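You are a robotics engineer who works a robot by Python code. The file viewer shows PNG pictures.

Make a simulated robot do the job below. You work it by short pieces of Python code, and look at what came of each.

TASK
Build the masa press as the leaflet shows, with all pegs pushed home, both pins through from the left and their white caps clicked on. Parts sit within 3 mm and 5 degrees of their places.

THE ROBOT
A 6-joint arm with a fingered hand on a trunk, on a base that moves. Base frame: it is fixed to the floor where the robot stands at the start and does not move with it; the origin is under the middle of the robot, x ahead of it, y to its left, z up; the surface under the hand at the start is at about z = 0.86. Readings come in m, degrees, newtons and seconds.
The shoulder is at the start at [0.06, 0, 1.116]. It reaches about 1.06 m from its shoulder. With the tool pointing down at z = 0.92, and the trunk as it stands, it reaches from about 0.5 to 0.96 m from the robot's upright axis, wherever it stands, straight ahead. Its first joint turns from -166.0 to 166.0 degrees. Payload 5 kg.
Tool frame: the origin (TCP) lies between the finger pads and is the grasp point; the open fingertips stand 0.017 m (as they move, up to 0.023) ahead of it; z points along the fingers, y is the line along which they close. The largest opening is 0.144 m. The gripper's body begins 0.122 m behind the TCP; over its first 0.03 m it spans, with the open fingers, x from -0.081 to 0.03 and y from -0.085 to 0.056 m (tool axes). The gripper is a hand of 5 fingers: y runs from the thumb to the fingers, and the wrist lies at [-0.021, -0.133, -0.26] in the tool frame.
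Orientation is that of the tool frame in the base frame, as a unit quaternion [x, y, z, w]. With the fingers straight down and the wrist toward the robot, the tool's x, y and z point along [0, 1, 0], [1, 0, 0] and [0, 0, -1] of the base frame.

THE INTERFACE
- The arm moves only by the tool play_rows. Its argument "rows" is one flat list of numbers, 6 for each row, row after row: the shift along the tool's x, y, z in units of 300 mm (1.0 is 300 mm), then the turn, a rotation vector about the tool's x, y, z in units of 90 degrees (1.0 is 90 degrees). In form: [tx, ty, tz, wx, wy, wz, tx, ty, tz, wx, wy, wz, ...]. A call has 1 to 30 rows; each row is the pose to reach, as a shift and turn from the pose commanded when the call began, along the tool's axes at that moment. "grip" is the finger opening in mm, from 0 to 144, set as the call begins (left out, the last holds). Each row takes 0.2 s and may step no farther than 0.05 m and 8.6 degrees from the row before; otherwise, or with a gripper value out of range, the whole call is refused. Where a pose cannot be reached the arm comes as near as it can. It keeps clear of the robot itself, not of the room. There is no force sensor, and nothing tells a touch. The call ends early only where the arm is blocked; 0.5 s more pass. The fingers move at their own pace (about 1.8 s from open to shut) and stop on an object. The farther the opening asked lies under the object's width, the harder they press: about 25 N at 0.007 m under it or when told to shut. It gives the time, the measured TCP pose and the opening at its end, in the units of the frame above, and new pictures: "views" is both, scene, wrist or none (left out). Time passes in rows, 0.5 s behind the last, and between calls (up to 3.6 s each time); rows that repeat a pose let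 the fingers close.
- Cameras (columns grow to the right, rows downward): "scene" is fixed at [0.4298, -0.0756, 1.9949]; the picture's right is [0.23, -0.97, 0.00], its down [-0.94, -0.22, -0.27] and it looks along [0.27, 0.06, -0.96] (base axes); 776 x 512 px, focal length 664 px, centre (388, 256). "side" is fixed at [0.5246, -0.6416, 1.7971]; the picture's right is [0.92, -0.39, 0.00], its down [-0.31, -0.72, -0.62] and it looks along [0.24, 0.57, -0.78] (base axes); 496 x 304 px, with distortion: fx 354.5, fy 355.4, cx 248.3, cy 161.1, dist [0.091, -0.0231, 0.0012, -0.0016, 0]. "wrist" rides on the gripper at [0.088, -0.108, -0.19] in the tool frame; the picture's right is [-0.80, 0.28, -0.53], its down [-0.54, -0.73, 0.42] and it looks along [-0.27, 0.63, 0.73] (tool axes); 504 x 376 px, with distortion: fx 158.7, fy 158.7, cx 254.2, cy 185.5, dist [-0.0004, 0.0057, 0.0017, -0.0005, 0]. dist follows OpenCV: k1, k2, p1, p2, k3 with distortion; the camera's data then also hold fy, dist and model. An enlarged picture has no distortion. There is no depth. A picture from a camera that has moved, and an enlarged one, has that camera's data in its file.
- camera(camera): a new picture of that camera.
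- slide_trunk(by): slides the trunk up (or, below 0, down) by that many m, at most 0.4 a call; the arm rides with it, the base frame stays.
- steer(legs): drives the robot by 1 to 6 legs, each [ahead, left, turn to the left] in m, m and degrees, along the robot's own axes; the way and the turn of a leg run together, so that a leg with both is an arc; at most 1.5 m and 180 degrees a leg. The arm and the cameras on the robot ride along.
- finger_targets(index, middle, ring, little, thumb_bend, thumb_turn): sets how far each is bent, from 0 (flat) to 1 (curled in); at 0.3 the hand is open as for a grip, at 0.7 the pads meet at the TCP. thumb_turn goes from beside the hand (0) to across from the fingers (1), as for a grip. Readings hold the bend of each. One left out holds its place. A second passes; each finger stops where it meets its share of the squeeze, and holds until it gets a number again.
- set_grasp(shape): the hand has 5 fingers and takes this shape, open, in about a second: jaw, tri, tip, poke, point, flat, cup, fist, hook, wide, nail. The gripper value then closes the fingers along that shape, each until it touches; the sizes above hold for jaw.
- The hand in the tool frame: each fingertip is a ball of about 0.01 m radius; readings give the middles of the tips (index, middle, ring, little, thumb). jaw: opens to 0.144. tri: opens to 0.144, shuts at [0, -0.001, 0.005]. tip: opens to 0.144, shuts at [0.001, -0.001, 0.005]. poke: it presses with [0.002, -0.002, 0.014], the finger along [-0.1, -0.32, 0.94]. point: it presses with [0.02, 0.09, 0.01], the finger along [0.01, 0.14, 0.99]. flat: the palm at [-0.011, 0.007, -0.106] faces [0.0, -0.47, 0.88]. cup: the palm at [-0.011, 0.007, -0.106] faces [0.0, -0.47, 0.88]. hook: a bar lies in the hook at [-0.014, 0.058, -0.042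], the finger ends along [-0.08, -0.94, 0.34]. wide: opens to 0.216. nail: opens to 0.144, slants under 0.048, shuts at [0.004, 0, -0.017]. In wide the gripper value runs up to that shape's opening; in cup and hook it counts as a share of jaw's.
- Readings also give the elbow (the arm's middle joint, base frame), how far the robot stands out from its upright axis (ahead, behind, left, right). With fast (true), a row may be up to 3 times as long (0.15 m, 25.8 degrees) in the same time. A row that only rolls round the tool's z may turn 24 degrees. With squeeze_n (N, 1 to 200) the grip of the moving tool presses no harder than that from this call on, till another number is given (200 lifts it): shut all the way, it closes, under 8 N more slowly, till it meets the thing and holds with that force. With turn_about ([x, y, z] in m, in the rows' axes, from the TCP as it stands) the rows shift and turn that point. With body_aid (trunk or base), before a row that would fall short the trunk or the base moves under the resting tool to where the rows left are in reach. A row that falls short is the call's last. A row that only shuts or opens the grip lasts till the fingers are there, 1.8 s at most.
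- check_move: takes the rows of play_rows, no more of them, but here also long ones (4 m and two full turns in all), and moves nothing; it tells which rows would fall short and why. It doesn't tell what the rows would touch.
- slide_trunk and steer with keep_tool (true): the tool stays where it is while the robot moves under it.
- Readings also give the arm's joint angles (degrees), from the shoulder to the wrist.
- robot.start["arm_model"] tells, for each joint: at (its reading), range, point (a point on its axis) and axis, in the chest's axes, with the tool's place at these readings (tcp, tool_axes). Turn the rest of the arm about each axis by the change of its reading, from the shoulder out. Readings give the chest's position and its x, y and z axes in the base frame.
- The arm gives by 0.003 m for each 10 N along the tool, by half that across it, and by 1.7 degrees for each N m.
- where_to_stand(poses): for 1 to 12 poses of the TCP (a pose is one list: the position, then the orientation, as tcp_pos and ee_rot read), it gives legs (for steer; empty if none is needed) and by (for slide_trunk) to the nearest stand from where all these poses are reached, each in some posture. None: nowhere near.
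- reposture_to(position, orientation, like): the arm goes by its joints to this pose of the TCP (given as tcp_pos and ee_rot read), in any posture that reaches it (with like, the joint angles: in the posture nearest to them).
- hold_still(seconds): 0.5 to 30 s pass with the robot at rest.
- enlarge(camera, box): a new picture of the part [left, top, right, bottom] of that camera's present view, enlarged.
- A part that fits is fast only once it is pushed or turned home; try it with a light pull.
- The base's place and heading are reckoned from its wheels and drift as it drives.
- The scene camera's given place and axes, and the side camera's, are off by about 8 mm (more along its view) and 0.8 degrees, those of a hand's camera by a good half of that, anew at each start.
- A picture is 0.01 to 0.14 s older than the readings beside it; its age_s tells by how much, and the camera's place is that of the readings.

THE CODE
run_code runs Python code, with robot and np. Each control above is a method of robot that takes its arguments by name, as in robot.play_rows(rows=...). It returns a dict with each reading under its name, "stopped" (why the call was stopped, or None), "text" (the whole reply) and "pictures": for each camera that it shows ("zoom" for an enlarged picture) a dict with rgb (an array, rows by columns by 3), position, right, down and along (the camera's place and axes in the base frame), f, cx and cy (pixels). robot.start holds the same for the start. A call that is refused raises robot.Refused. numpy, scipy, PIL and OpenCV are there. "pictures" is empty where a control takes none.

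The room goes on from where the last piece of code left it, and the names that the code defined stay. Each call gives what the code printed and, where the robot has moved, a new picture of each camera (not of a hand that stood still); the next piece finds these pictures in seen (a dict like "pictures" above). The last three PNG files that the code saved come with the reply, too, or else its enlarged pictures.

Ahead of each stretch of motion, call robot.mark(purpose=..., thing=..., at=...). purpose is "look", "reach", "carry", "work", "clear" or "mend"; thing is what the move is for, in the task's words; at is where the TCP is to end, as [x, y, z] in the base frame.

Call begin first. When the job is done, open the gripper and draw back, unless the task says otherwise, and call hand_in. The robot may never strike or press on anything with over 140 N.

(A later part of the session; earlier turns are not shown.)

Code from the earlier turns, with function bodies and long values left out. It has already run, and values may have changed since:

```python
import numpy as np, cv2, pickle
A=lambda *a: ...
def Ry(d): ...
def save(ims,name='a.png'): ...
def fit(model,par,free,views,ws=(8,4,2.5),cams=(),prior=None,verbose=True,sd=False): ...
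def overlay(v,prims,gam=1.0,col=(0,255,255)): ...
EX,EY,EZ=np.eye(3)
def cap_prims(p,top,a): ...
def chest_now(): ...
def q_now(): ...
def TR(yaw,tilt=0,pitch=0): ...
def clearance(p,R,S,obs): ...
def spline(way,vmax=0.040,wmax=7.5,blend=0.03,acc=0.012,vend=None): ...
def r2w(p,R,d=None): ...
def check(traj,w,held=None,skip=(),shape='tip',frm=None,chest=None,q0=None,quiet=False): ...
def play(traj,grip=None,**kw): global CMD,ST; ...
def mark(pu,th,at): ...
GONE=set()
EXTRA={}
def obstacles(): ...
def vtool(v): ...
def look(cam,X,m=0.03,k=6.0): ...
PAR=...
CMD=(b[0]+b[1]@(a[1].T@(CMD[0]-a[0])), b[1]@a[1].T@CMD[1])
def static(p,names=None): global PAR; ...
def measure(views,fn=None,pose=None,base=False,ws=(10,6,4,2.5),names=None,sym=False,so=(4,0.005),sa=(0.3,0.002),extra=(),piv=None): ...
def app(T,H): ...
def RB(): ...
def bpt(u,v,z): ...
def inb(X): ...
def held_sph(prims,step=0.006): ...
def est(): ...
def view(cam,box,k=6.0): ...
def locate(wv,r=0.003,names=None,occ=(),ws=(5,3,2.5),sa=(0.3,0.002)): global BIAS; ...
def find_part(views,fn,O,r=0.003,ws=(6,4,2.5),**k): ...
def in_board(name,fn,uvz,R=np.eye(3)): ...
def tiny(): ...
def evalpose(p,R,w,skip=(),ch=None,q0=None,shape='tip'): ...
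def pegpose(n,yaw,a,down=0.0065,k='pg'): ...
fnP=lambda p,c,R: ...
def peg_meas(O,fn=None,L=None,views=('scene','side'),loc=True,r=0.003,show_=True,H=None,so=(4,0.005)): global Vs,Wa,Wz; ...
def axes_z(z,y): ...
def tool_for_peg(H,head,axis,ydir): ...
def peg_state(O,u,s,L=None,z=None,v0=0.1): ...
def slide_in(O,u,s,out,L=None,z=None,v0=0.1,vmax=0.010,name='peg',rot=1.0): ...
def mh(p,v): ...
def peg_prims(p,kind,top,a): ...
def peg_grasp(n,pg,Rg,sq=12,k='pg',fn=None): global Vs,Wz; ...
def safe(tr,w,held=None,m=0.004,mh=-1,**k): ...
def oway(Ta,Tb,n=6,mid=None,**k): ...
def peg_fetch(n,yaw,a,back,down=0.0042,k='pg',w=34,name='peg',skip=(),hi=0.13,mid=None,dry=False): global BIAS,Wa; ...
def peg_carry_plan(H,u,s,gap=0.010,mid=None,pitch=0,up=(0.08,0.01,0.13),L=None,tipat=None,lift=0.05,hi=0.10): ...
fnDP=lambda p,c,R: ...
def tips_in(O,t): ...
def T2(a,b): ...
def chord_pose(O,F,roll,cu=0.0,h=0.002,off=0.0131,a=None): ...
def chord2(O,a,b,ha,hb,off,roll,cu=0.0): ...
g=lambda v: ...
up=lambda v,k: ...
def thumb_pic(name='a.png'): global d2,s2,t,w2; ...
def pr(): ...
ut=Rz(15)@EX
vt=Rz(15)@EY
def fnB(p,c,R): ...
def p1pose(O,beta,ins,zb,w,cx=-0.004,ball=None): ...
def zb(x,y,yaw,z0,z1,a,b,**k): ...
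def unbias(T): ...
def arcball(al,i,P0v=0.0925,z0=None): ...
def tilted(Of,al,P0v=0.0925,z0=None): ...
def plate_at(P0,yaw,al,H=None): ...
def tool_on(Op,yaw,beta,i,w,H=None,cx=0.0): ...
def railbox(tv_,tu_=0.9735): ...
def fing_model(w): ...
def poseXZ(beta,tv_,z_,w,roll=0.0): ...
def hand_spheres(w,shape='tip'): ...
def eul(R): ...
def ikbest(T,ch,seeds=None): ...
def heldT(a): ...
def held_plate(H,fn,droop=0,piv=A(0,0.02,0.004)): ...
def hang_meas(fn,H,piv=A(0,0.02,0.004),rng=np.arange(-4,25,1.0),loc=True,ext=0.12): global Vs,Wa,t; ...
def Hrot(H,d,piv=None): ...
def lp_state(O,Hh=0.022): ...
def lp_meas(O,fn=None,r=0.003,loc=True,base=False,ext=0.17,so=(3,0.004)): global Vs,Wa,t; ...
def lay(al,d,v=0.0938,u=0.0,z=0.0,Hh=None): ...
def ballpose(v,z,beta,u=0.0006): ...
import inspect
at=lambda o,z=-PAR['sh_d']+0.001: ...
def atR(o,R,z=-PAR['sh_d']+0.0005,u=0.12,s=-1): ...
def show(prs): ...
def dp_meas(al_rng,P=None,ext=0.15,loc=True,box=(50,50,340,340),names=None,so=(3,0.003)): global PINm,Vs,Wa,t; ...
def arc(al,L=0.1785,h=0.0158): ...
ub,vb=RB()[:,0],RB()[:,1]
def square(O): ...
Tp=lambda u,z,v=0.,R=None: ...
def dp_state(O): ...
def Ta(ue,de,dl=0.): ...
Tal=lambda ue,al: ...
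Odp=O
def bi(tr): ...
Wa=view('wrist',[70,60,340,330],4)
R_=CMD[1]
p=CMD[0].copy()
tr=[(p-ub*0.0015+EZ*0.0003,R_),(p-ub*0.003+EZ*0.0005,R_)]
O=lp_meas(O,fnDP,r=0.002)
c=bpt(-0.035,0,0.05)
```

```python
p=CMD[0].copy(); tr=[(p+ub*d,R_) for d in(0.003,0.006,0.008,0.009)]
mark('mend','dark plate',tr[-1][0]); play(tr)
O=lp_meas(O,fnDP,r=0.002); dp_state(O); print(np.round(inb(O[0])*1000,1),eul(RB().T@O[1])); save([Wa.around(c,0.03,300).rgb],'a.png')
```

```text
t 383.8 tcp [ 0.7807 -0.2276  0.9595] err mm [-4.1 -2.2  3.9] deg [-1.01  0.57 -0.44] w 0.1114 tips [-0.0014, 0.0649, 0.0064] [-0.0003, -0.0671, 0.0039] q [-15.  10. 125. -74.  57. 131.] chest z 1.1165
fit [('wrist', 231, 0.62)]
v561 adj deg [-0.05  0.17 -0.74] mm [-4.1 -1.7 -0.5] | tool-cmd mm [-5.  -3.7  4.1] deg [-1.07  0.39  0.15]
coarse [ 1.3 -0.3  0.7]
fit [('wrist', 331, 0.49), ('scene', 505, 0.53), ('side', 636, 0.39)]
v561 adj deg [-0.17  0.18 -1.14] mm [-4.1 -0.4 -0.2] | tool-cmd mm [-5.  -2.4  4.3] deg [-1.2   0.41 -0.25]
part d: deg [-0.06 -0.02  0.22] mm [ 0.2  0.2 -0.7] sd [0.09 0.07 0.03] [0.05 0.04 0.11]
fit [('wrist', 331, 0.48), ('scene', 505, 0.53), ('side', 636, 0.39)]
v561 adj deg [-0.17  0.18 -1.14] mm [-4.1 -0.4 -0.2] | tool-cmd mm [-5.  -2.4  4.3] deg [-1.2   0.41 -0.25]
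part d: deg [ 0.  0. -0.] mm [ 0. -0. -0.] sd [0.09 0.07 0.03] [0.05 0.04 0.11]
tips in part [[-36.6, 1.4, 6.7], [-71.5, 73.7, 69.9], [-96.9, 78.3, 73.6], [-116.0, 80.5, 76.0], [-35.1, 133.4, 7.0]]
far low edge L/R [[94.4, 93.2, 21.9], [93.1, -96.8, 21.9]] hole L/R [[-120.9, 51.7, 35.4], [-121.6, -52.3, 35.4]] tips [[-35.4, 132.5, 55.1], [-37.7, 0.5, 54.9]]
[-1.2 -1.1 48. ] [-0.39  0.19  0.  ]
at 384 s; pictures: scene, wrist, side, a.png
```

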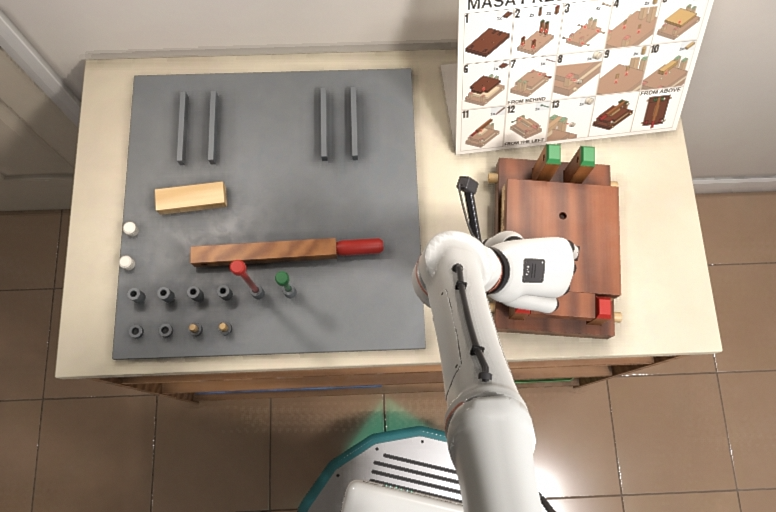

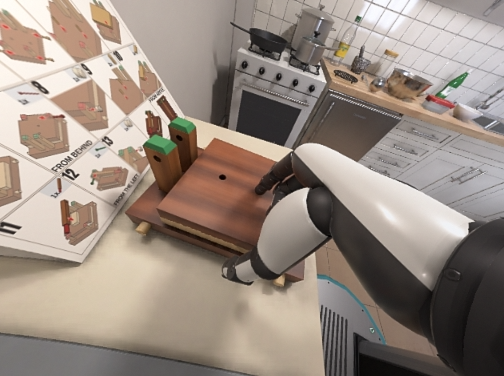

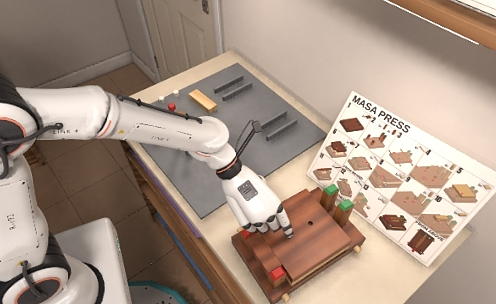

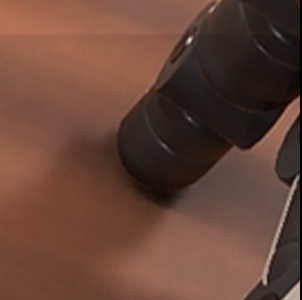

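```python
p=CMD[0].copy(); tr=[(p+ub*d,R_) for d in(0.0007,0.0013)]
mark('mend','dark plate',tr[-1][0]); play(tr)
O=lp_meas(O,fnDP,r=0.002); dp_state(O); print(np.round(inb(O[0])*1000,1),eul(RB().T@O[1])); save([Wa.around(c,0.03,300).rgb],'a.png')
```

```text
t 384.4 tcp [ 0.7814 -0.2277  0.9592] err mm [-4.7 -2.5  3.6] deg [-0.89  0.47 -0.42] w 0.1089 tips [-0.0009, 0.066, 0.0043] [-0.0003, -0.0671, 0.0039] q [-15.  10. 124. -74.  57. 131.] chest z 1.1165
fit [('wrist', 257, 0.41)]
v564 adj deg [ 0.03  0.11 -0.41] mm [-0.9  0.6 -0.3] | tool-cmd mm [-5.8 -3.1  3.8] deg [-1.04  0.51 -0.26]
coarse [2.  0.3 0.7]
fit [('wrist', 331, 0.49), ('scene', 500, 0.62), ('side', 615, 0.4)]
v564 adj deg [-0.02  0.08 -0.51] mm [-0.5  0.9 -0.5] | tool-cmd mm [-5.5 -2.9  3.6] deg [-1.09  0.47 -0.36]
part d: deg [ 0.04 -0.03  0.31] mm [ 0.4 -0.2 -0.7] sd [0.09 0.08 0.03] [0.05 0.04 0.12]
fit [('wrist', 331, 0.5), ('scene', 500, 0.62), ('side', 615, 0.4)]
v564 adj deg [-0.02  0.07 -0.51] mm [-0.5  0.8 -0.5] | tool-cmd mm [-5.5 -2.9  3.6] deg [-1.09  0.47 -0.36]
part d: deg [ 0.01 -0.01  0.  ] mm [ 0. -0. -0.] sd [0.09 0.08 0.03] [0.05 0.04 0.12]
tips in part [[-38.6, 0.4, 8.0], [-72.7, 74.0, 69.2], [-98.0, 78.7, 73.0], [-117.1, 81.1, 75.3], [-35.9, 133.5, 6.3]]
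far low edge L/R [[96.3, 93.5, 22.0], [96.0, -96.5, 21.9]] hole L/R [[-118.7, 50.8, 35.3], [-118.9, -53.2, 35.3]] tips [[-34.5, 132.2, 54.5], [-37.4, -0.9, 56.1]]
[ 1.2 -1.4 48. ] [-0.08  0.15  0.04]
at 384 s; pictures: scene, wrist, side, a.png
```

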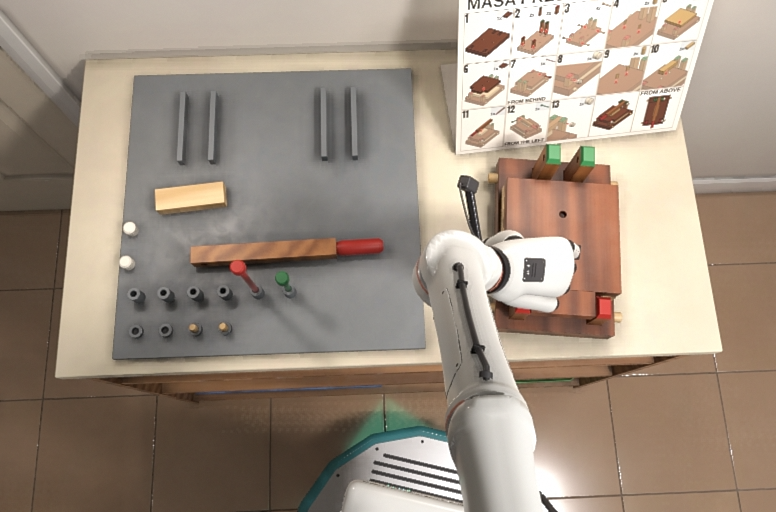

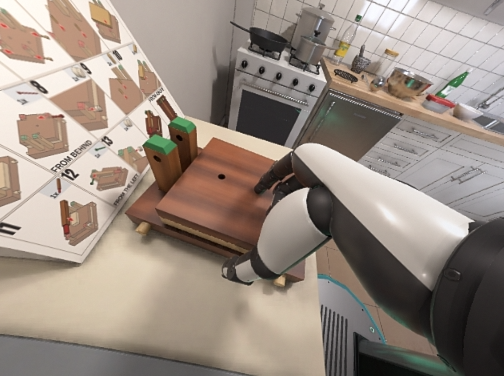

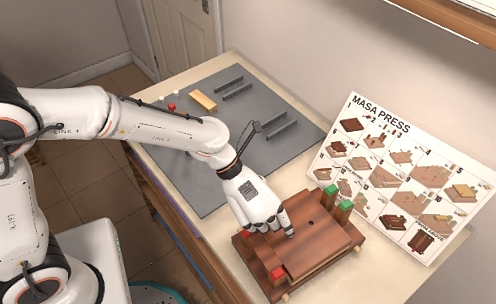

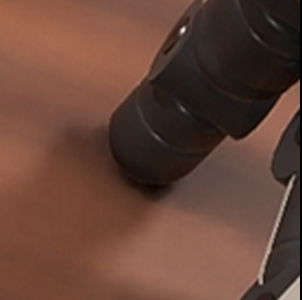

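```python
Odp=O; in_board('dpB',fnDP,inb(O[0]),RB().T@O[1])
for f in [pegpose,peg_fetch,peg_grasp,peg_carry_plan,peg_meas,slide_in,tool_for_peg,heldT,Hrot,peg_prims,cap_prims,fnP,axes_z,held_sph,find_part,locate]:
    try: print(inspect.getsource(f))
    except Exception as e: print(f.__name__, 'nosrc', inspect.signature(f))
```

```text
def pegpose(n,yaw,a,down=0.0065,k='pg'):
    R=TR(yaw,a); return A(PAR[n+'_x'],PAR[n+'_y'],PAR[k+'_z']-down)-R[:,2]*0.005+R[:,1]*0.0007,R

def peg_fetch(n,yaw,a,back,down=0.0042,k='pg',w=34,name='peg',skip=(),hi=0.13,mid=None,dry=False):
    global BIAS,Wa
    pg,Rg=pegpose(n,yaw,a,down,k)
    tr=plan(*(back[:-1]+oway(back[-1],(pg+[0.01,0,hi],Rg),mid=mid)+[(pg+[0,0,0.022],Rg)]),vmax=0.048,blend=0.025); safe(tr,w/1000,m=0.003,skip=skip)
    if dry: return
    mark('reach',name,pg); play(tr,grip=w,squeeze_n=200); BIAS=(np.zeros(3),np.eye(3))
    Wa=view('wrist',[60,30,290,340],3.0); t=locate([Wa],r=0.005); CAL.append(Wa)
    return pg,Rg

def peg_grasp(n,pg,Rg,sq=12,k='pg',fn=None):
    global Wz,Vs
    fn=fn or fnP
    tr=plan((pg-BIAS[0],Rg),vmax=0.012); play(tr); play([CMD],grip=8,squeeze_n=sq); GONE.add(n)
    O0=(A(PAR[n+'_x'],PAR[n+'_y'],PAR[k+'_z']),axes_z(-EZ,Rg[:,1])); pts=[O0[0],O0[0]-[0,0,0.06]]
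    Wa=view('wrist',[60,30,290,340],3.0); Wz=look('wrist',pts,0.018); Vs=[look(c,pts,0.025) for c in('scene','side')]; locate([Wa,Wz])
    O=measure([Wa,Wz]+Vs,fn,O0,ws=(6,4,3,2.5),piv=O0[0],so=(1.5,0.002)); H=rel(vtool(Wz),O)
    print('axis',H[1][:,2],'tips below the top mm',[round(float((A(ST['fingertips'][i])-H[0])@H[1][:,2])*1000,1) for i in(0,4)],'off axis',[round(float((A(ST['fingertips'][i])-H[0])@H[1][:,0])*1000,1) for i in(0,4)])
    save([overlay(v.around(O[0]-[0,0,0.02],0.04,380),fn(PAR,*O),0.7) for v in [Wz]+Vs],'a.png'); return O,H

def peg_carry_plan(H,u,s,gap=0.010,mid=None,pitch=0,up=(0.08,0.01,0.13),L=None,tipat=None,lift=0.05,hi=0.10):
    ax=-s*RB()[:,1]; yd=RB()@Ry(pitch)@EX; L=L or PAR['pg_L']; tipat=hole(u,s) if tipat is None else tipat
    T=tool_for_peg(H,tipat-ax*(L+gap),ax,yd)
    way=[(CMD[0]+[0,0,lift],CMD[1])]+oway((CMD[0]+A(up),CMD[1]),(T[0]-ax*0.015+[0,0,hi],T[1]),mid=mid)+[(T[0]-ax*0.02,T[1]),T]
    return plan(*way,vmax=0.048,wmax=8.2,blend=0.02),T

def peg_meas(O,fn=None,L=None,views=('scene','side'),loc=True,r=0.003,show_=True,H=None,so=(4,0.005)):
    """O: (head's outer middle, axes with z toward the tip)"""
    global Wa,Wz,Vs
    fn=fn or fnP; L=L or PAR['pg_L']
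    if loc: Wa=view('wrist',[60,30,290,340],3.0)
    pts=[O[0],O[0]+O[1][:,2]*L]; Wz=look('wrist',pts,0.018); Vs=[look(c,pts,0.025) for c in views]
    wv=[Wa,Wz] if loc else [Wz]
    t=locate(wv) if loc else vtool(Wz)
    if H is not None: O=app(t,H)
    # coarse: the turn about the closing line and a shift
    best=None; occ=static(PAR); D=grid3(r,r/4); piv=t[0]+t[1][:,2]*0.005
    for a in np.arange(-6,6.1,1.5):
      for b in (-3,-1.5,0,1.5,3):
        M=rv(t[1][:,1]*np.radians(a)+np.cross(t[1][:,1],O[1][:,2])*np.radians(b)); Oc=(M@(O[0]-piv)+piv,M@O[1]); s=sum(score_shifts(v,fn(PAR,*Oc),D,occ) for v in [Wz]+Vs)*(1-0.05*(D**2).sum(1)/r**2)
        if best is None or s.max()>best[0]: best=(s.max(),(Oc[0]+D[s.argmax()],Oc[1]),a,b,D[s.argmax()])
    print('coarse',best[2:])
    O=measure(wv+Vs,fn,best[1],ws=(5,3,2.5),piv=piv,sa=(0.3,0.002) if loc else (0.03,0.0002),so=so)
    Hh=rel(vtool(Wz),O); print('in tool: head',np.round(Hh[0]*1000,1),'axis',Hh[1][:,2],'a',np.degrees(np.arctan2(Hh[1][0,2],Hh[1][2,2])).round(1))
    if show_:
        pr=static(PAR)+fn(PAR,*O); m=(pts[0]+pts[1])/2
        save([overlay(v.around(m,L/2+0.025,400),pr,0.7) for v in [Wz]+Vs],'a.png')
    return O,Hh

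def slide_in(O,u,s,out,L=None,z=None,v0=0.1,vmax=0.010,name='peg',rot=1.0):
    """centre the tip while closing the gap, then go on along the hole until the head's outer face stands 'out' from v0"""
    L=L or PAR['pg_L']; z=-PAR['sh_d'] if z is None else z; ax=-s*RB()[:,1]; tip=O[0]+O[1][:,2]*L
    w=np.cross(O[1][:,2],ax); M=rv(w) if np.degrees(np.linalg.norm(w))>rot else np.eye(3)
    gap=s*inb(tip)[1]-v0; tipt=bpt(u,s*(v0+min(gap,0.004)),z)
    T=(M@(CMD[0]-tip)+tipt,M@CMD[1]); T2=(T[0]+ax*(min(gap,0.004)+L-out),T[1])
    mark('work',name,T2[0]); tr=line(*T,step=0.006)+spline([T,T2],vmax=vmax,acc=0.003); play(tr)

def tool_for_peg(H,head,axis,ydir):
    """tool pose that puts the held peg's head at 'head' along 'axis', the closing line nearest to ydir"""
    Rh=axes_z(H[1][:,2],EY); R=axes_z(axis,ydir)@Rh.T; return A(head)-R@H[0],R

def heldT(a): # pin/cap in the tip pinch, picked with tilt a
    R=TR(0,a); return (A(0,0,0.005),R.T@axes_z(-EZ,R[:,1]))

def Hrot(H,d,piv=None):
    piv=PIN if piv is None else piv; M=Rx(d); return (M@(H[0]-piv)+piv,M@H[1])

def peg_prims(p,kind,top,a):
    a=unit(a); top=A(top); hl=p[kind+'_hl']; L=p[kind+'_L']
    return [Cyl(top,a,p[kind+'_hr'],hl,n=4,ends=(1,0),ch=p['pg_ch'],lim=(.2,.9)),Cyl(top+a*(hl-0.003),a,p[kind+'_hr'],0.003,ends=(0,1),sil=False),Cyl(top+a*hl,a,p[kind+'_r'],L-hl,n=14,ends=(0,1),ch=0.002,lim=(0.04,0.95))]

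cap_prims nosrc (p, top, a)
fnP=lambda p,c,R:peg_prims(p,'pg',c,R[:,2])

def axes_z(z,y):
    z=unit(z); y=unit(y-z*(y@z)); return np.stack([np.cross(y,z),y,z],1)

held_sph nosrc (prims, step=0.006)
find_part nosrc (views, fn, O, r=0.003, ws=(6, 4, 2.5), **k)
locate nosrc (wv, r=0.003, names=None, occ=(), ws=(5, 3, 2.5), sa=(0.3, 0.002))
at 384 s; pictures: none, as the robot has not moved
```

```python
fnR=lambda p,c,R:peg_prims(p,'rp',c,R[:,2]); fnG=lambda p,c,R:peg_prims(p,'gp',c,R[:,2])
ch=r2w(*chest_now()); DN=0.0715
for a in(-48,-55,-62):
    for yaw in(-50,-60,-70):
        pg,Rg=pegpose('rpin',yaw,a,DN,'rp'); print(a,yaw,evalpose(pg,Rg,0.03,skip=('rpin',),q0=q_now()))
def heldP(a,dn):
    R=TR(0,a); ax=R.T@(-EZ); return (A(0,-0.0007,0.005)-ax*dn,R.T@axes_z(-EZ,R[:,1]))
zr=0.035
for a in(-48,-55,-62):
  for pitch in(0,15,30):
    H=heldP(a,DN); o=[]
    for tipv in(0.10,0.005):
        T=tool_for_peg(H,bpt(-0.12,tipv+0.181,zr),-vb,RB()@Ry(pitch)@EX); o.append(evalpose(T[0],T[1],0.026,skip=('rpin',),q0=A(-20,10,120,-20,60,100.)))
    p=bpt(-0.12,0.1005,zr)-T[1]@A(0,0.023,0.005); o.append(evalpose(p,T[1],0.026,skip=('rpin',),q0=A(-20,10,120,-20,60,100.)))
    print(a,pitch,' || '.join(o))
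```

```text
-48 -50 [-70  15 129 -98  66 172] FAIL 0.042 hand gpin 8 arm gpin 240
-48 -60 [-72  20 121 -91  76 172] FAIL 0.022 hand gpin 7 arm table 240
-48 -70 [-73  25 113 -86  85 172] FAIL 0.005 hand gpin 6 arm d3 230
-55 -50 [ -71   17  132 -107   69  172] FAIL 0.107 hand gpin 6 arm table 227
-55 -60 [-74  22 124 -98  78 172] FAIL 0.080 hand gpin 6 arm table 223
-55 -70 [-75  27 115 -92  87 172] FAIL 0.055 hand gpin 6 arm table 216
-62 -50 [ -72   19  134 -115   74  172] FAIL 0.163 hand gpin 5 arm table 211
-62 -60 [ -75   24  126 -105   82  172] FAIL 0.132 hand gpin 5 arm table 206
-62 -70 [-77  29 117 -98  90 172] FAIL 0.101 hand gpin 6 arm table 197
-48 0 [-44  11 134 -93  63  62] ok hand mat 55 arm gpin 167 || [ -30    5  141 -102   53   66] ok hand dpB 11 arm gpin 213 || [ -29    1  146 -104   53   67] ok hand postRL 14 arm mat 226
-48 15 [-39  14 124 -75  61  36] ok hand mat 49 arm gpin 162 || [-27   8 131 -80  52  36] ok hand lpB 11 arm gpin 209 || [-26   4 136 -80  51  36] ok hand dpB 14 arm gpin 229
-48 30 [-35  20 114 -62  68  11] ok hand mat 43 arm gpin 160 || [-24  15 120 -64  59   9] ok hand lpB 11 arm gpin 206 || [-23  11 124 -64  59   8] ok hand dpB 13 arm gpin 226
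-55 0 [-40   6 136 -90  54  65] ok hand mat 55 arm gpin 191 || [-25   1 142 -98  44  67] ok hand dpB 11 arm postRL 235 || [ -24   -3  147 -100   43   68] ok hand postRL 14 arm postRL 238
-55 15 [-35  10 125 -69  55  35] ok hand mat 49 arm gpin 186 || [-23   6 131 -71  46  32] ok hand lpB 11 arm postRL 236 || [-21   2 135 -71  45  31] ok hand dpB 13 arm postRL 238
-55 30 [-32  18 114 -55  64   9] ok hand mat 43 arm gpin 183 || [-21  14 119 -56  57   5] ok hand lpB 11 arm gpin 235 || [-19  10 123 -56  56   3] ok hand dpB 12 arm postRL 240
-62 0 [-36   2 138 -86  46  66] ok hand mat 55 arm gpin 214 || [-20  -2 143 -93  34  67] ok hand dpB 11 arm postRL 230 || [-19  -6 147 -94  33  68] FAIL 0.004 hand dpB 13 arm postRL 234
-62 15 [-32   8 126 -61  49  33] ok hand mat 49 arm gpin 210 || [-18   4 131 -61  40  27] ok hand lpB 11 arm postRL 231 || [-17   0 135 -60  39  25] ok hand dpB 12 arm postRL 234
-62 30 [-28  16 114 -48  61   7] ok hand mat 44 arm gpin 207 || [-17  13 118 -47  54   0] ok hand lpB 11 arm postRL 233 || [-15   9 122 -47  54  -2] ok hand dpB 10 arm postRL 237
at 384 s; pictures: none, as the robot has not moved
```

```python
for a in(-42,-46,-50,-55):
    for yaw in(-75,-85,-95,-105,-115):
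        pg,Rg=pegpose('rpin',yaw,a,DN,'rp'); print(a,yaw,evalpose(pg,Rg,0.032,skip=('rpin',),q0=q_now()), 'own pin %d'%(1000*clearance(pg,Rg,hand_spheres(0.032,'tip'),{'p':obstacles()['rpin'][:2]})['p']))
```

```text
-42 -75 [-72  27 106 -80  90 163] ok hand gpin 6 arm d3 236 own pin 33
-42 -85 [-71  32  98 -78 100 161] ok hand gpin 8 arm d3 231 own pin 33
-42 -95 [-70  37  89 -78 110 159] ok hand gpin 10 arm d3 228 own pin 33
-42 -105 [-69  43  79 -79 121 155] ok hand gpin 13 arm holders 217 own pin 33
-42 -115 [-67  49  69 -82 134 151] ok hand gpin 17 arm holders 208 own pin 33
-46 -75 [-73  27 108 -83  90 169] ok hand gpin 6 arm d3 229 own pin 36
-46 -85 [-72  33  99 -81 100 166] ok hand gpin 8 arm d3 223 own pin 36
-46 -95 [-71  38  90 -80 111 163] ok hand gpin 10 arm d3 219 own pin 36
-46 -105 [-70  44  80 -81 122 159] ok hand gpin 13 arm holders 208 own pin 36
-46 -115 [-68  50  70 -85 135 153] ok hand gpin 17 arm holders 197 own pin 36
-50 -75 [-74  28 109 -86  91 172] FAIL 0.010 hand gpin 6 arm d3 223 own pin 38
-50 -85 [-73  34 100 -84 101 170] ok hand gpin 8 arm d3 215 own pin 38
-50 -95 [-72  39  91 -83 111 166] ok hand gpin 10 arm mat 208 own pin 38
-50 -105 [-71  45  80 -84 123 162] ok hand gpin 13 arm holders 199 own pin 38
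-50 -115 [-69  51  70 -88 136 155] ok hand gpin 17 arm holders 186 own pin 38
-55 -75 [-75  30 111 -90  92 172] FAIL 0.043 hand gpin 6 arm table 212 own pin 40
-55 -85 [-75  35 101 -87 102 172] FAIL 0.019 hand gpin 8 arm mat 202 own pin 40
-55 -95 [-73  41  91 -86 113 171] ok hand gpin 10 arm mat 192 own pin 40
-55 -105 [-72  47  81 -88 125 165] ok hand gpin 13 arm holders 183 own pin 40
-55 -115 [-70  53  69 -92 139 157] ok hand gpin 17 arm holders 172 own pin 40
at 384 s; pictures: none, as the robot has not moved
```

```python
O0=(A(PAR['rpin_x'],PAR['rpin_y'],PAR['rp_z']),axes_z(-EZ,EY)); pts=[O0[0],O0[0]-[0,0,0.17]]
Vs=[look(c,pts,0.025) for c in('scene','side')]
Op=measure(Vs,fnR,O0,ws=(5,3,2.5),piv=O0[0],so=(2,0.002)); print(Op[0],Op[1][:,2])
save([overlay(v.around(O0[0]-[0,0,0.085],0.1,500),fnR(PAR,*Op),0.8) for v in Vs],'a.png')
aP,yP=-45,-85
pg,Rg=pegpose('rpin',yP,aP,DN,'rp')
pre=pg-Rg[:,2]*0.035
b1=(CMD[0]-ub*0.005,CMD[1]); b2=(CMD[0]-ub*0.006+EZ*0.012,CMD[1]); b3=(CMD[0]-ub*0.02+vb*0.02+EZ*0.06,CMD[1])
far=pg-Rg[:,2]*0.085-vt*0.012
w=oway(b3,(far,Rg),n=6,mid=A(0.65,-0.03,1.06),qb=A(-72,33,99,-80,100,165.))
tr=[b1]+spline([b1,b2]+w+[(pg-Rg[:,2]*0.06,Rg),(pre,Rg)],vmax=0.045,blend=0.02)
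r=check(tr[:7],0.11); r=check(tr[5:],0.034,frm=tr[4])
```

```text
fit [('scene', 365, 0.3), ('side', 71, 0.21)]
part d: deg [ 0.    0.06 -0.  ] mm [ 0.1  0.  -0.6] sd [0.88 0.67 2.  ] [0.14 0.19 0.39]
[0.6302 0.1959 1.0503] [-0.0011  0.0001 -1.    ]
rows 7 | hand [('dpB', -6, 0), ('postRL', 16, 0), ('lpB', 20, 0)] | held [] | ik bad [] | q end [-40.  -3. 128. -73.  81. 133.] max dq [7. 4. 2. 2. 6. 4.] min|q5| 55.0
rows 12 | hand [('rpin', 22, 11), ('gpin', 33, 11)] | held [] | ik bad [] | q end [-74.  29. 100. -80. 104. 163.] max dq [17. 13.  5.  2. 19.  4.] min|q5| 57.0
at 384 s; pictures: a.png
```

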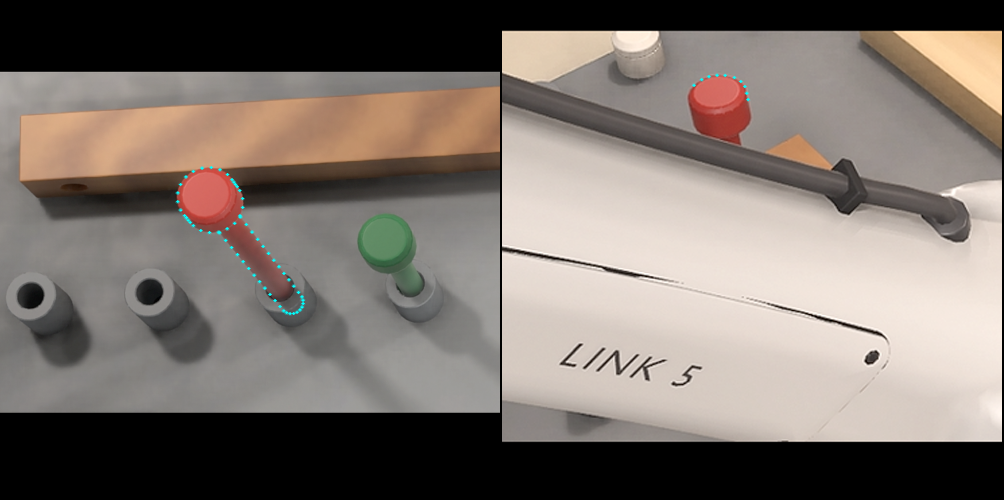

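```python
mark('clear','dark plate',b2[0]); play([(CMD[0]-ub*0.003,CMD[1]),b1,(b1[0]+EZ*0.003,b1[1]),(b1[0]+EZ*0.009,b1[1]),(b1[0]+EZ*0.018,b1[1])])
tr=spline([tuple(CMD)]+w+[(pg-Rg[:,2]*0.06,Rg),(pre,Rg)],vmax=0.04,blend=0.02)
r=safe(tr,0.034); r=check(tr[:5],0.10)
mark('reach','red pin',pg); play(tr,grip=34,squeeze_n=200); BIAS=(np.zeros(3),np.eye(3))
Wa=view('wrist',[60,30,340,340],3.0); t=locate([Wa],r=0.005); BIAS=(t[0]-CMD[0],t[1]@CMD[1].T)
Wz=look('wrist',pts,0.02); Op=measure([Wa,Wz],fnR,O0,ws=(5,3,2.5),piv=O0[0],so=(0.1,0.0003)); t=vtool(Wz); BIAS=(t[0]-CMD[0],t[1]@CMD[1].T)
save([overlay(Wa,static(PAR),0.8),overlay(Wz.around(O0[0]-[0,0,0.07],0.1,500),fnR(PAR,*Op),0.8)],'a.png')
cs=[Odp[0]+Odp[1]@A(a,b,0) for a in(-.14,.095) for b in(-.095,.095)]
Vs=[look('scene',cs,0.04,k=5),look('side',cs,0.04,k=6)]
O=measure(Vs,fnDP,Odp,ws=(4,3,2.5),so=(1,0.002),names=[k for k in ['base']+list(EXTRA) if k!='dpB'],base=True); print(np.round(inb(O[0])*1000,1),eul(RB().T@O[1]))
save([overlay(v.around(bpt(-0.12,0,0.04),0.11,600),static(PAR),0.8) for v in Vs],'b.png')
```

```text
t 385.9 tcp [ 0.7788 -0.2277  0.9754] err mm [-2.4 -1.7  1.8] deg [-0.54  0.49  0.23] w 0.1076 tips [-0.0009, 0.066, 0.0043] [-0.0003, -0.0671, 0.0039] q [-15.   8. 125. -72.  57. 128.] chest z 1.1164
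rows 17 | hand [('dpB', 15, 0), ('rpin', 22, 16), ('gpin', 33, 16), ('postRL', 37, 0)] | held [] | ik bad [] | q end [-74.  29. 100. -80. 104. 163.] max dq [6. 5. 4. 1. 5. 4.] min|q5| 57.0
rows 5 | hand [('dpB', 15, 0), ('postRL', 37, 0)] | held [] | ik bad [] | q end [-33.  -3. 128. -72.  76. 129.] max dq [6. 3. 1. 1. 5. 3.] min|q5| 57.0
t 389.9 tcp [0.6007 0.191  1.0059] err mm [-1.3 -1.8 -1.8] deg [-0.58  0.11 -0.07] w 0.0318 tips [-0.0001, 0.026, 0.0059] [0.0005, -0.0291, 0.0037] q [-75.  29. 101. -80. 104. 162.] chest z 1.1161
fit [('wrist', 1150, 0.33)]
v569 adj deg [-0.8   0.22 -0.09] mm [-2.3  0.5 -1.7] | tool-cmd mm [-2.3  0.5 -1.7] deg [-0.8   0.22 -0.09]
fit [('wrist', 1188, 0.35), ('wrist', 105, 1.03)]
v569 adj deg [-0.82  0.26 -0.1 ] mm [-2.2  0.5 -1.6] | tool-cmd mm [-2.2  0.5 -1.6] deg [-0.82  0.26 -0.1 ]
part d: deg [ 0. -0.  0.] mm [-0.1 -0.2 -0. ] sd [0.09 0.1  0.1 ] [0.19 0.17 0.24]
fit [('scene', 675, 0.48), ('side', 684, 0.43)]
base moved mm/deg [ 0.1  -0.03  0.03]
part d: deg [-0.14 -0.14 -0.05] mm [ 0.9  0.1 -0.3] sd [0.1  0.07 0.02] [0.04 0.04 0.11]
[ 2.  -1.4 47.7] [-0.17  0.04 -0.12]
at 390 s; pictures: scene, wrist, side, a.png, b.png
```

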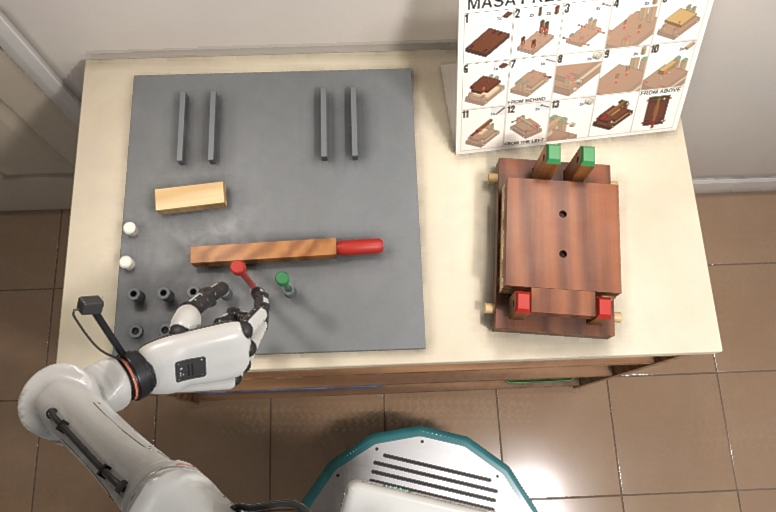

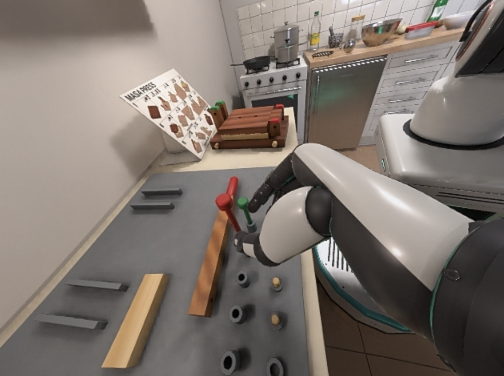

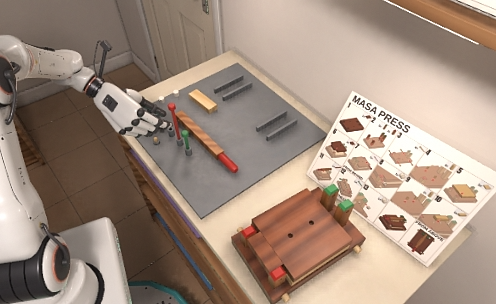

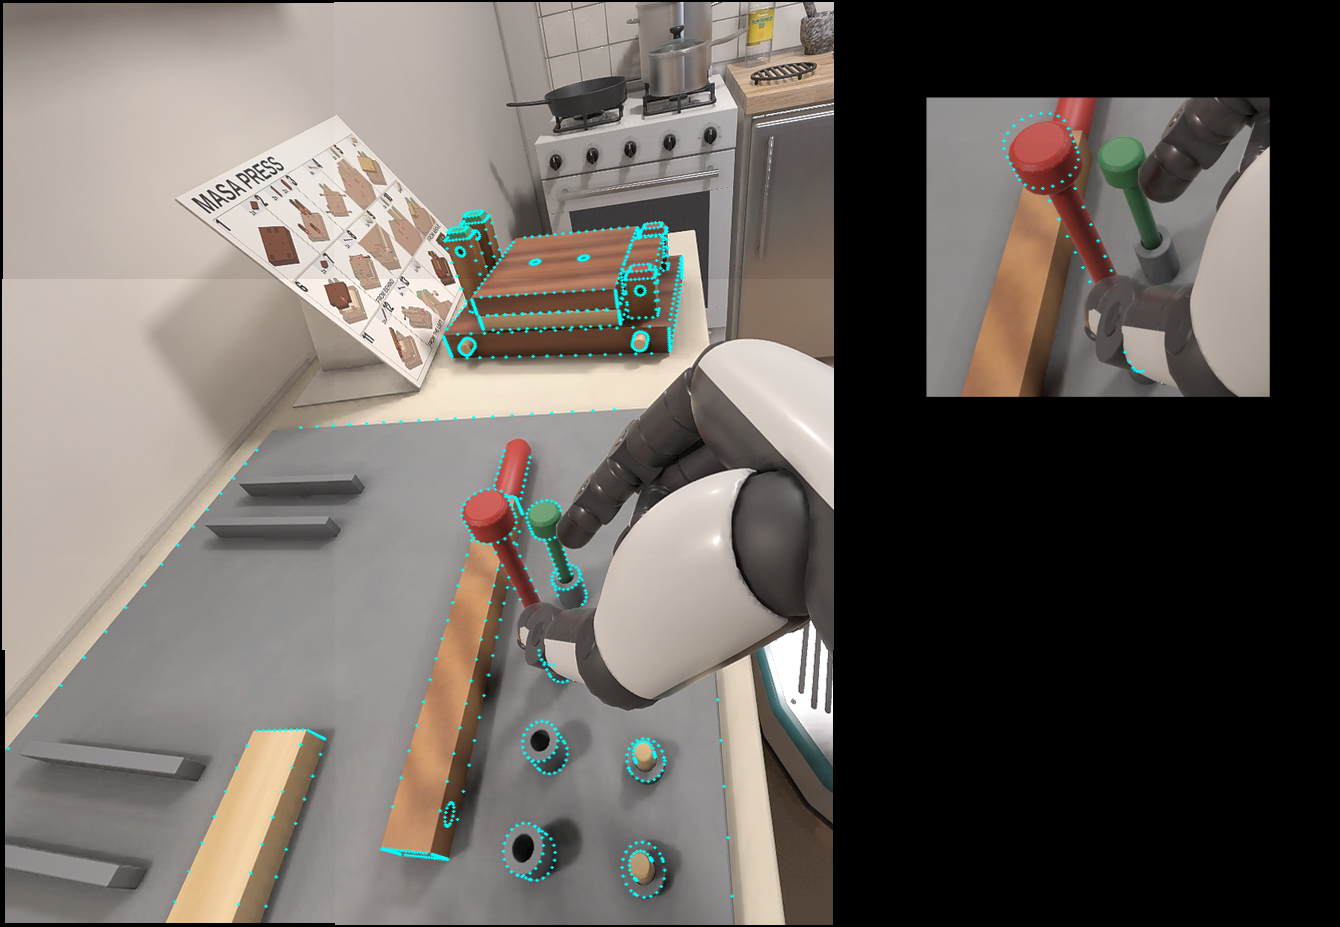

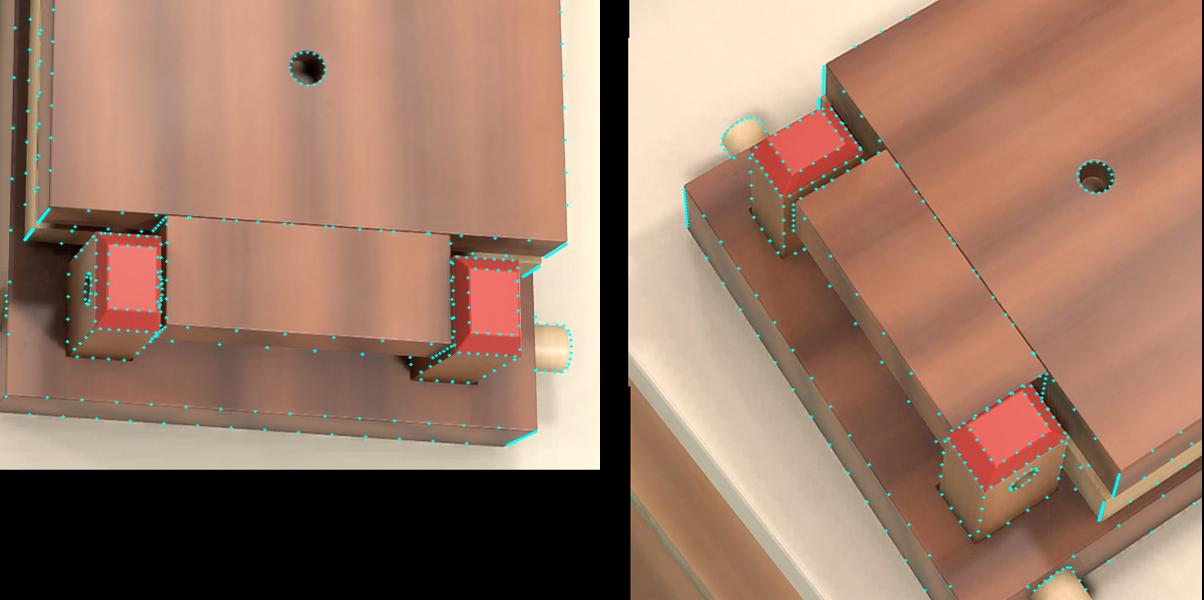

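```python
Odp=O; in_board('dpB',fnDP,inb(O[0]),RB().T@O[1])
pp=[A(PAR['rpin_x'],PAR['rpin_y'],1.05),A(PAR['gpin_x'],PAR['gpin_y'],0.976),A(PAR['gpin_x'],PAR['gpin_y'],0.9),A(PAR['rpin_x'],PAR['rpin_y'],0.9)]
Wz=look('wrist',pp,0.025); Wz.adj=Wa.adj.copy(); Vs=[look(c,pp,0.025) for c in('scene','side')]
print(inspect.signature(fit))
def pinprims(p,v): return peg_prims(p,'rp',[p['rpin_x'],p['rpin_y'],p['rp_z']],-EZ)+peg_prims(p,'gp',[p['gpin_x'],p['gpin_y'],p['gp_z']],-EZ)
ims=[]
for X in pp[:2]:
    for v in [Wz]+Vs: ims.append(overlay(v.around(X-EZ*0.008,0.02,300),pinprims(PAR,v),0.8))
save(ims,'a.png')
```

```text
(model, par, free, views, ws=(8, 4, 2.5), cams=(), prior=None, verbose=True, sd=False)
at 390 s; pictures: a.png
```

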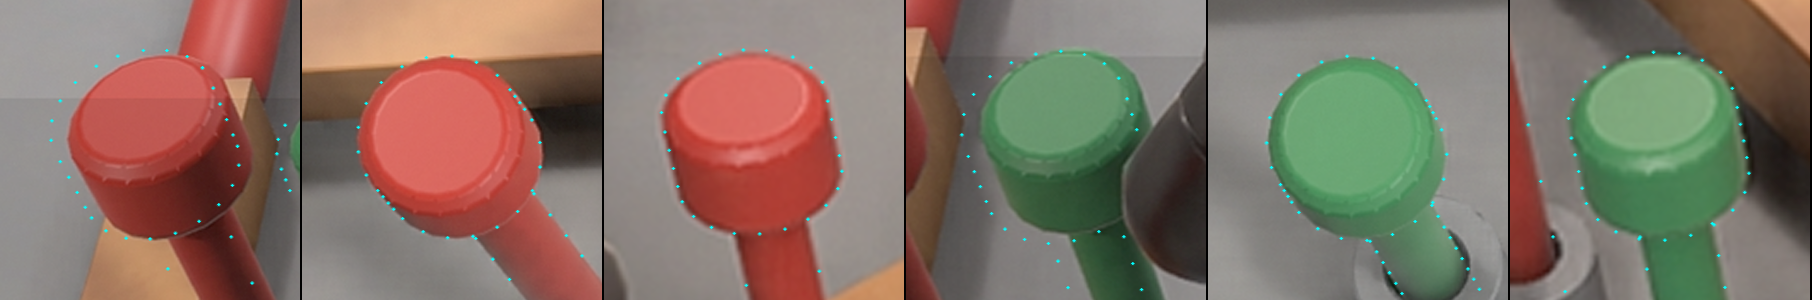

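```python
t=vtool(Wa); BIAS=(t[0]-CMD[0],t[1]@CMD[1].T); print(BIAS[0])
Tg=unbias((pg,Rg)); tr=spline([tuple(CMD),Tg],vmax=0.012,acc=0.006); r=check(tr,0.034)
mark('reach','red pin',Tg[0]); play(tr)
Wa=view('wrist',[60,30,340,340],3.0); t=locate([Wa],r=0.003); BIAS=(t[0]-CMD[0],t[1]@CMD[1].T)
Op=(O0[0],axes_z(-EZ,Rg[:,1])); tips_in(Op,t); tiny()
```

```text
[-0.0022  0.0005 -0.0016]
rows 5 | hand [('gpin', 7, 4), ('rpin', 11, 4)] | held [] | ik bad [] | q end [-72.  32. 100. -80.  99. 166.] max dq [1. 1. 0. 0. 1. 1.] min|q5| 99.0
t 391.2 tcp [0.6268 0.192  0.9826] err mm [-2.  -2.3 -1.9] deg [-0.47  0.21 -0.28] w 0.0318 tips [-0.0001, 0.026, 0.0059] [0.0005, -0.0291, 0.0037] q [-72.  32. 100. -80. 100. 165.] chest z 1.1161
fit [('wrist', 1091, 0.32)]
v576 adj deg [ 0.08 -0.02 -0.3 ] mm [ 0.1 -1.2  0.5] | tool-cmd mm [-2.1 -0.7 -1.1] deg [-0.74  0.25 -0.4 ]
tips in part [[0.4, 27.9, 71.8], [-59.9, -3.4, 28.7], [-82.9, -8.2, 37.9], [-101.9, -10.5, 42.1], [-0.4, -27.2, 69.7]]
at 391 s; pictures: scene, wrist, side
```

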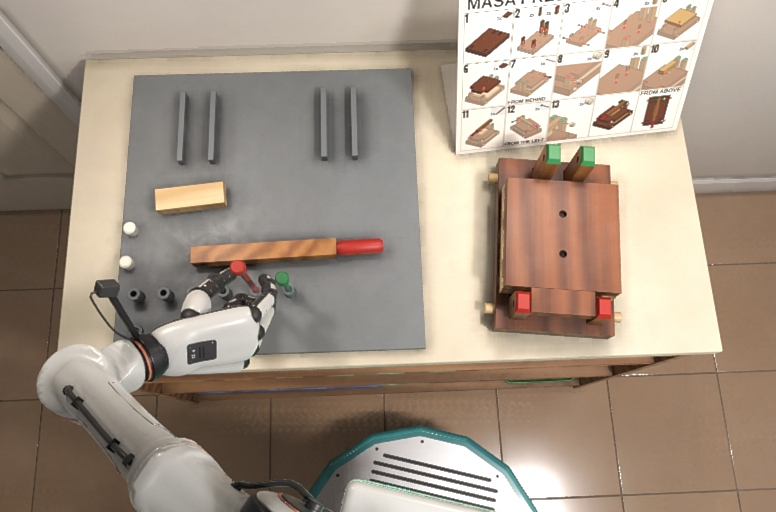

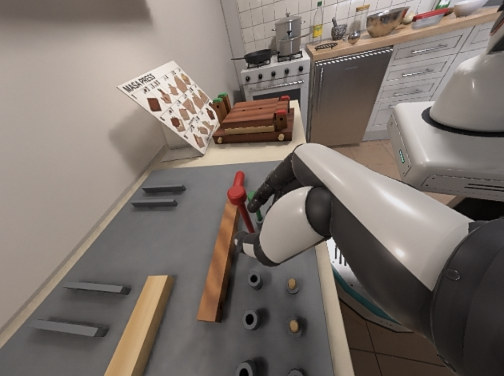

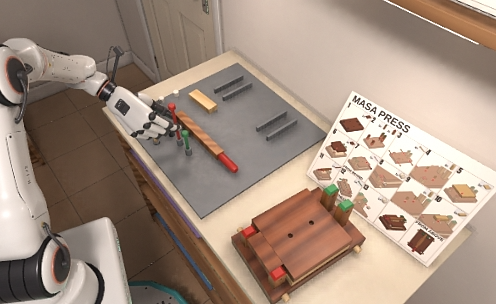

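```python
play([CMD],grip=0,squeeze_n=14); GONE.add('rpin')
O,H=peg_meas(Op,fnR,0.181,so=(2,0.002))
t=vtool(Wz); tips_in(O,t); print(O[0],O[1][:,2])
```

```text
t 393.1 tcp [0.6271 0.192  0.9828] err mm [-1.7 -2.3 -1.7] deg [-0.51  0.2  -0.18] w 0.0058 tips [0.0028, 0.0116, 0.0062] [-0.0005, -0.0134, 0.0047] q [-72.  32. 100. -80. 100. 165.] chest z 1.1161
fit [('wrist', 884, 0.31), ('wrist', 74, 0.35)]
v577 adj deg [0.03 0.07 0.06] mm [0.8 0.6 0.1] | tool-cmd mm [-1.2 -0.1 -1. ] deg [-0.71  0.32 -0.33]
coarse (np.float64(0.0), 1.5, array([-0.    , -0.0008,  0.0007]))
fit [('wrist', 900, 0.3), ('wrist', 97, 0.34), ('scene', 208, 0.37), ('side', 331, 0.28)]
v577 adj deg [0.04 0.02 0.07] mm [0.8 0.6 0.1] | tool-cmd mm [-1.3 -0.1 -1.1] deg [-0.69  0.27 -0.33]
part d: deg [-0.62 -0.16  0.01] mm [-0.4 -0.7 -0.3] sd [0.14 0.1  2.  ] [0.1  0.16 0.16]
in tool: head [ 49.5   0.9 -46.5] axis [-0.7058 -0.013   0.7083] a -44.9
tips in part [[4.1, 11.6, 70.2], [-64.1, -5.8, 23.1], [-87.3, -10.3, 31.7], [-105.2, -10.4, 37.0], [0.8, -13.4, 71.8]]
[0.6297 0.1933 1.0514] [ 0.0005  0.0152 -0.9999]
at 393 s; pictures: scene, wrist, side, a.png
```

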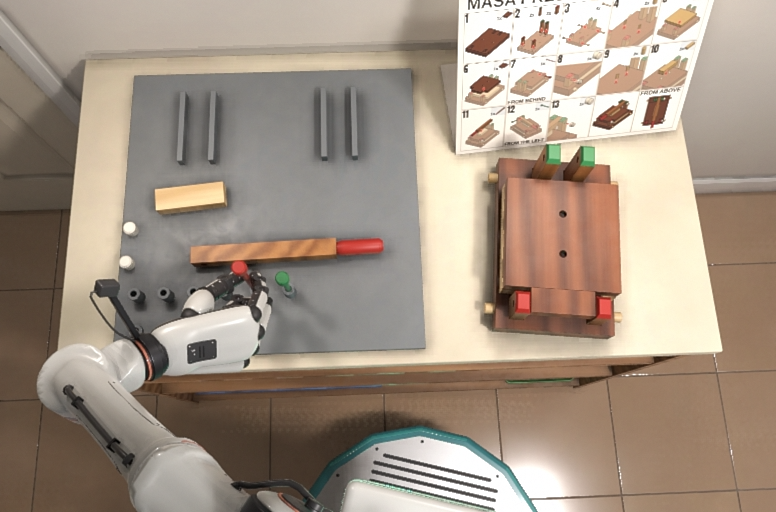

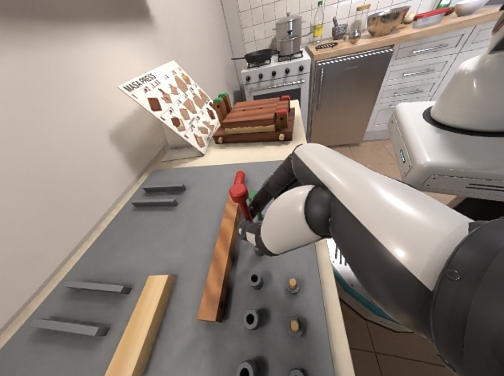

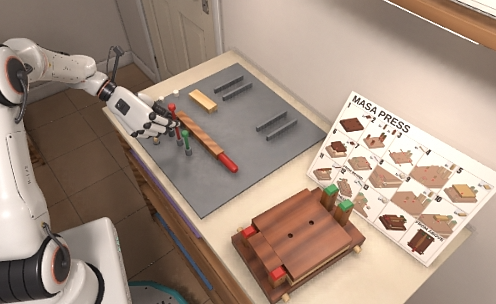

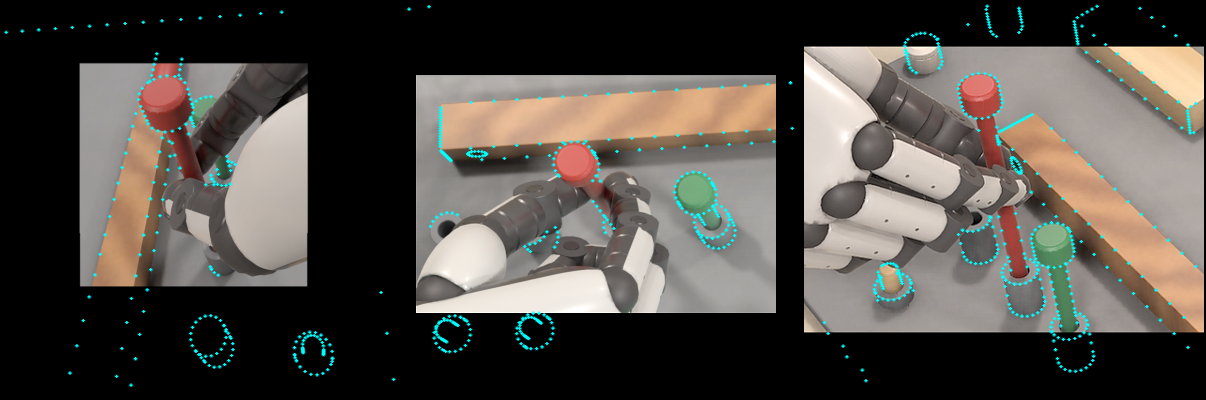

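```python
BIAS=(t[0]-CMD[0],t[1]@CMD[1].T)
zr=0.0352; tipat=bpt(-0.1195,0.077,zr); ub,vb=RB()[:,0],RB()[:,1]
T=tool_for_peg(H,tipat+vb*(0.181+0.012),-vb,RB()@Ry(15)@EX); T=(T[0]-A(-0.002,-0.002,0.002),T[1])
l1=(CMD[0]+EZ*0.04,CMD[1]); l2=(CMD[0]+EZ*0.085+ut*0.012,CMD[1])
w=oway(l2,(T[0]+vb*0.02+EZ*0.06,T[1]),n=8,mid=A(0.675,0.06,1.10),qb=A(-39,14,124,-75,61,36.))
tr=spline([tuple(CMD),l1]+w+[(T[0]+vb*0.012+EZ*0.005,T[1]),T],vmax=0.04,wmax=7.5,blend=0.02)
held=held_sph(fnR(PAR,*H)); r=check(tr,0.008,held)
r=check(tr[4:],0.008,held,frm=tr[3])
```

```text
rows 25 | hand [('gpin', 19, 0)] | held [('holders', -14, 0), ('gpin', 0, 5), ('mat', 5, 0), ('postRL', 14, 24)] | ik bad [] | q end [-39.  14. 125. -79.  62.  37.] max dq [2. 3. 2. 2. 4. 9.] min|q5| 62.0
rows 21 | hand [] | held [('gpin', 0, 1), ('postRL', 14, 20), ('dpB', 20, 20), ('lpB', 20, 20)] | ik bad [] | q end [-39.  14. 125. -79.  62.  37.] max dq [ 4. 11.  2.  4.  6. 27.] min|q5| 62.0
at 393 s; pictures: none, as the robot has not moved
```

```python
l1=(CMD[0]+EZ*0.045,CMD[1]); l2=(CMD[0]+EZ*0.11+ut*0.012,CMD[1])
w=oway(l2,(T[0]+vb*0.02+EZ*0.06,T[1]),n=8,mid=A(0.68,0.07,1.115),qb=A(-39,14,124,-75,61,36.))
tr=spline([tuple(CMD),l1]+w+[(T[0]+vb*0.012+EZ*0.005,T[1]),T],vmax=0.04,wmax=7.5,blend=0.02)
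r=check(tr[3:],0.008,held,frm=tr[2])
for x in tr[:6]: print(np.round((x[0]-CMD[0])*1000,1))
if min(d for d,i in r[3].values())>0.008 and not r[1]:
    mark('carry','red pin',T[0]); play(tr); BIAS=(np.zeros(3),np.eye(3))
    O,H=peg_meas(app(est(),H),fnR,0.181,H=H); peg_state(O,-0.12,1,0.181,zr,0.077)
```

```text
rows 22 | hand [] | held [('postRL', 14, 21), ('dpB', 20, 21), ('lpB', 20, 21), ('gpin', 22, 2)] | ik bad [] | q end [-39.  14. 125. -79.  62.  37.] max dq [ 2.  8.  5.  5. 10. 17.] min|q5| 62.0
[ 0.   0.  11.8]
[ 0.3  0.1 35.4]
[ 4.5  1.2 70.2]
[ 12.3   0.4 108.7]
[ 18.9 -12.2 119.5]
[ 24.8 -25.  127.1]
t 398.6 tcp [ 0.6788 -0.1039  0.9383] err mm [-0.8  0.3  3.2] deg [-0.57  0.27 -0.22] w 0.004 tips [0.0022, 0.012, 0.0055] [-0.0005, -0.0134, 0.0047] q [-39.  14. 125. -78.  63.  36.] chest z 1.116
fit [('wrist', 257, 0.23), ('wrist', 58, 0.66)]
v581 adj deg [-0.49  0.16 -0.18] mm [-0.5 -0.6  3.1] | tool-cmd mm [-0.5 -0.6  3.1] deg [-0.49  0.16 -0.18]
coarse (np.float64(0.0), -1.5, array([-0.    ,  0.0007, -0.    ]))
fit [('wrist', 290, 0.26), ('wrist', 89, 0.69), ('scene', 174, 0.45), ('side', 169, 0.43)]
v581 adj deg [-0.5   0.19 -0.19] mm [-0.5 -0.6  3.2] | tool-cmd mm [-0.5 -0.6  3.2] deg [-0.5   0.19 -0.19]
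part d: deg [-0.59 -0.11 -0.48] mm [ 0.1 -0.8  0. ] sd [0.72 3.94 0.07] [0.12 0.08 0.17]
in tool: head [ 49.8  -0.1 -46.1] axis [-0.7115  0.0024  0.7027] a -45.4
tip du,gap,dz mm [ 3.8 13.   2.5] | head du,out,dz [  1.3 194.    0.3] | axis deg u,z [0.8 0.7]
at 399 s; pictures: scene, wrist, side, a.png
```

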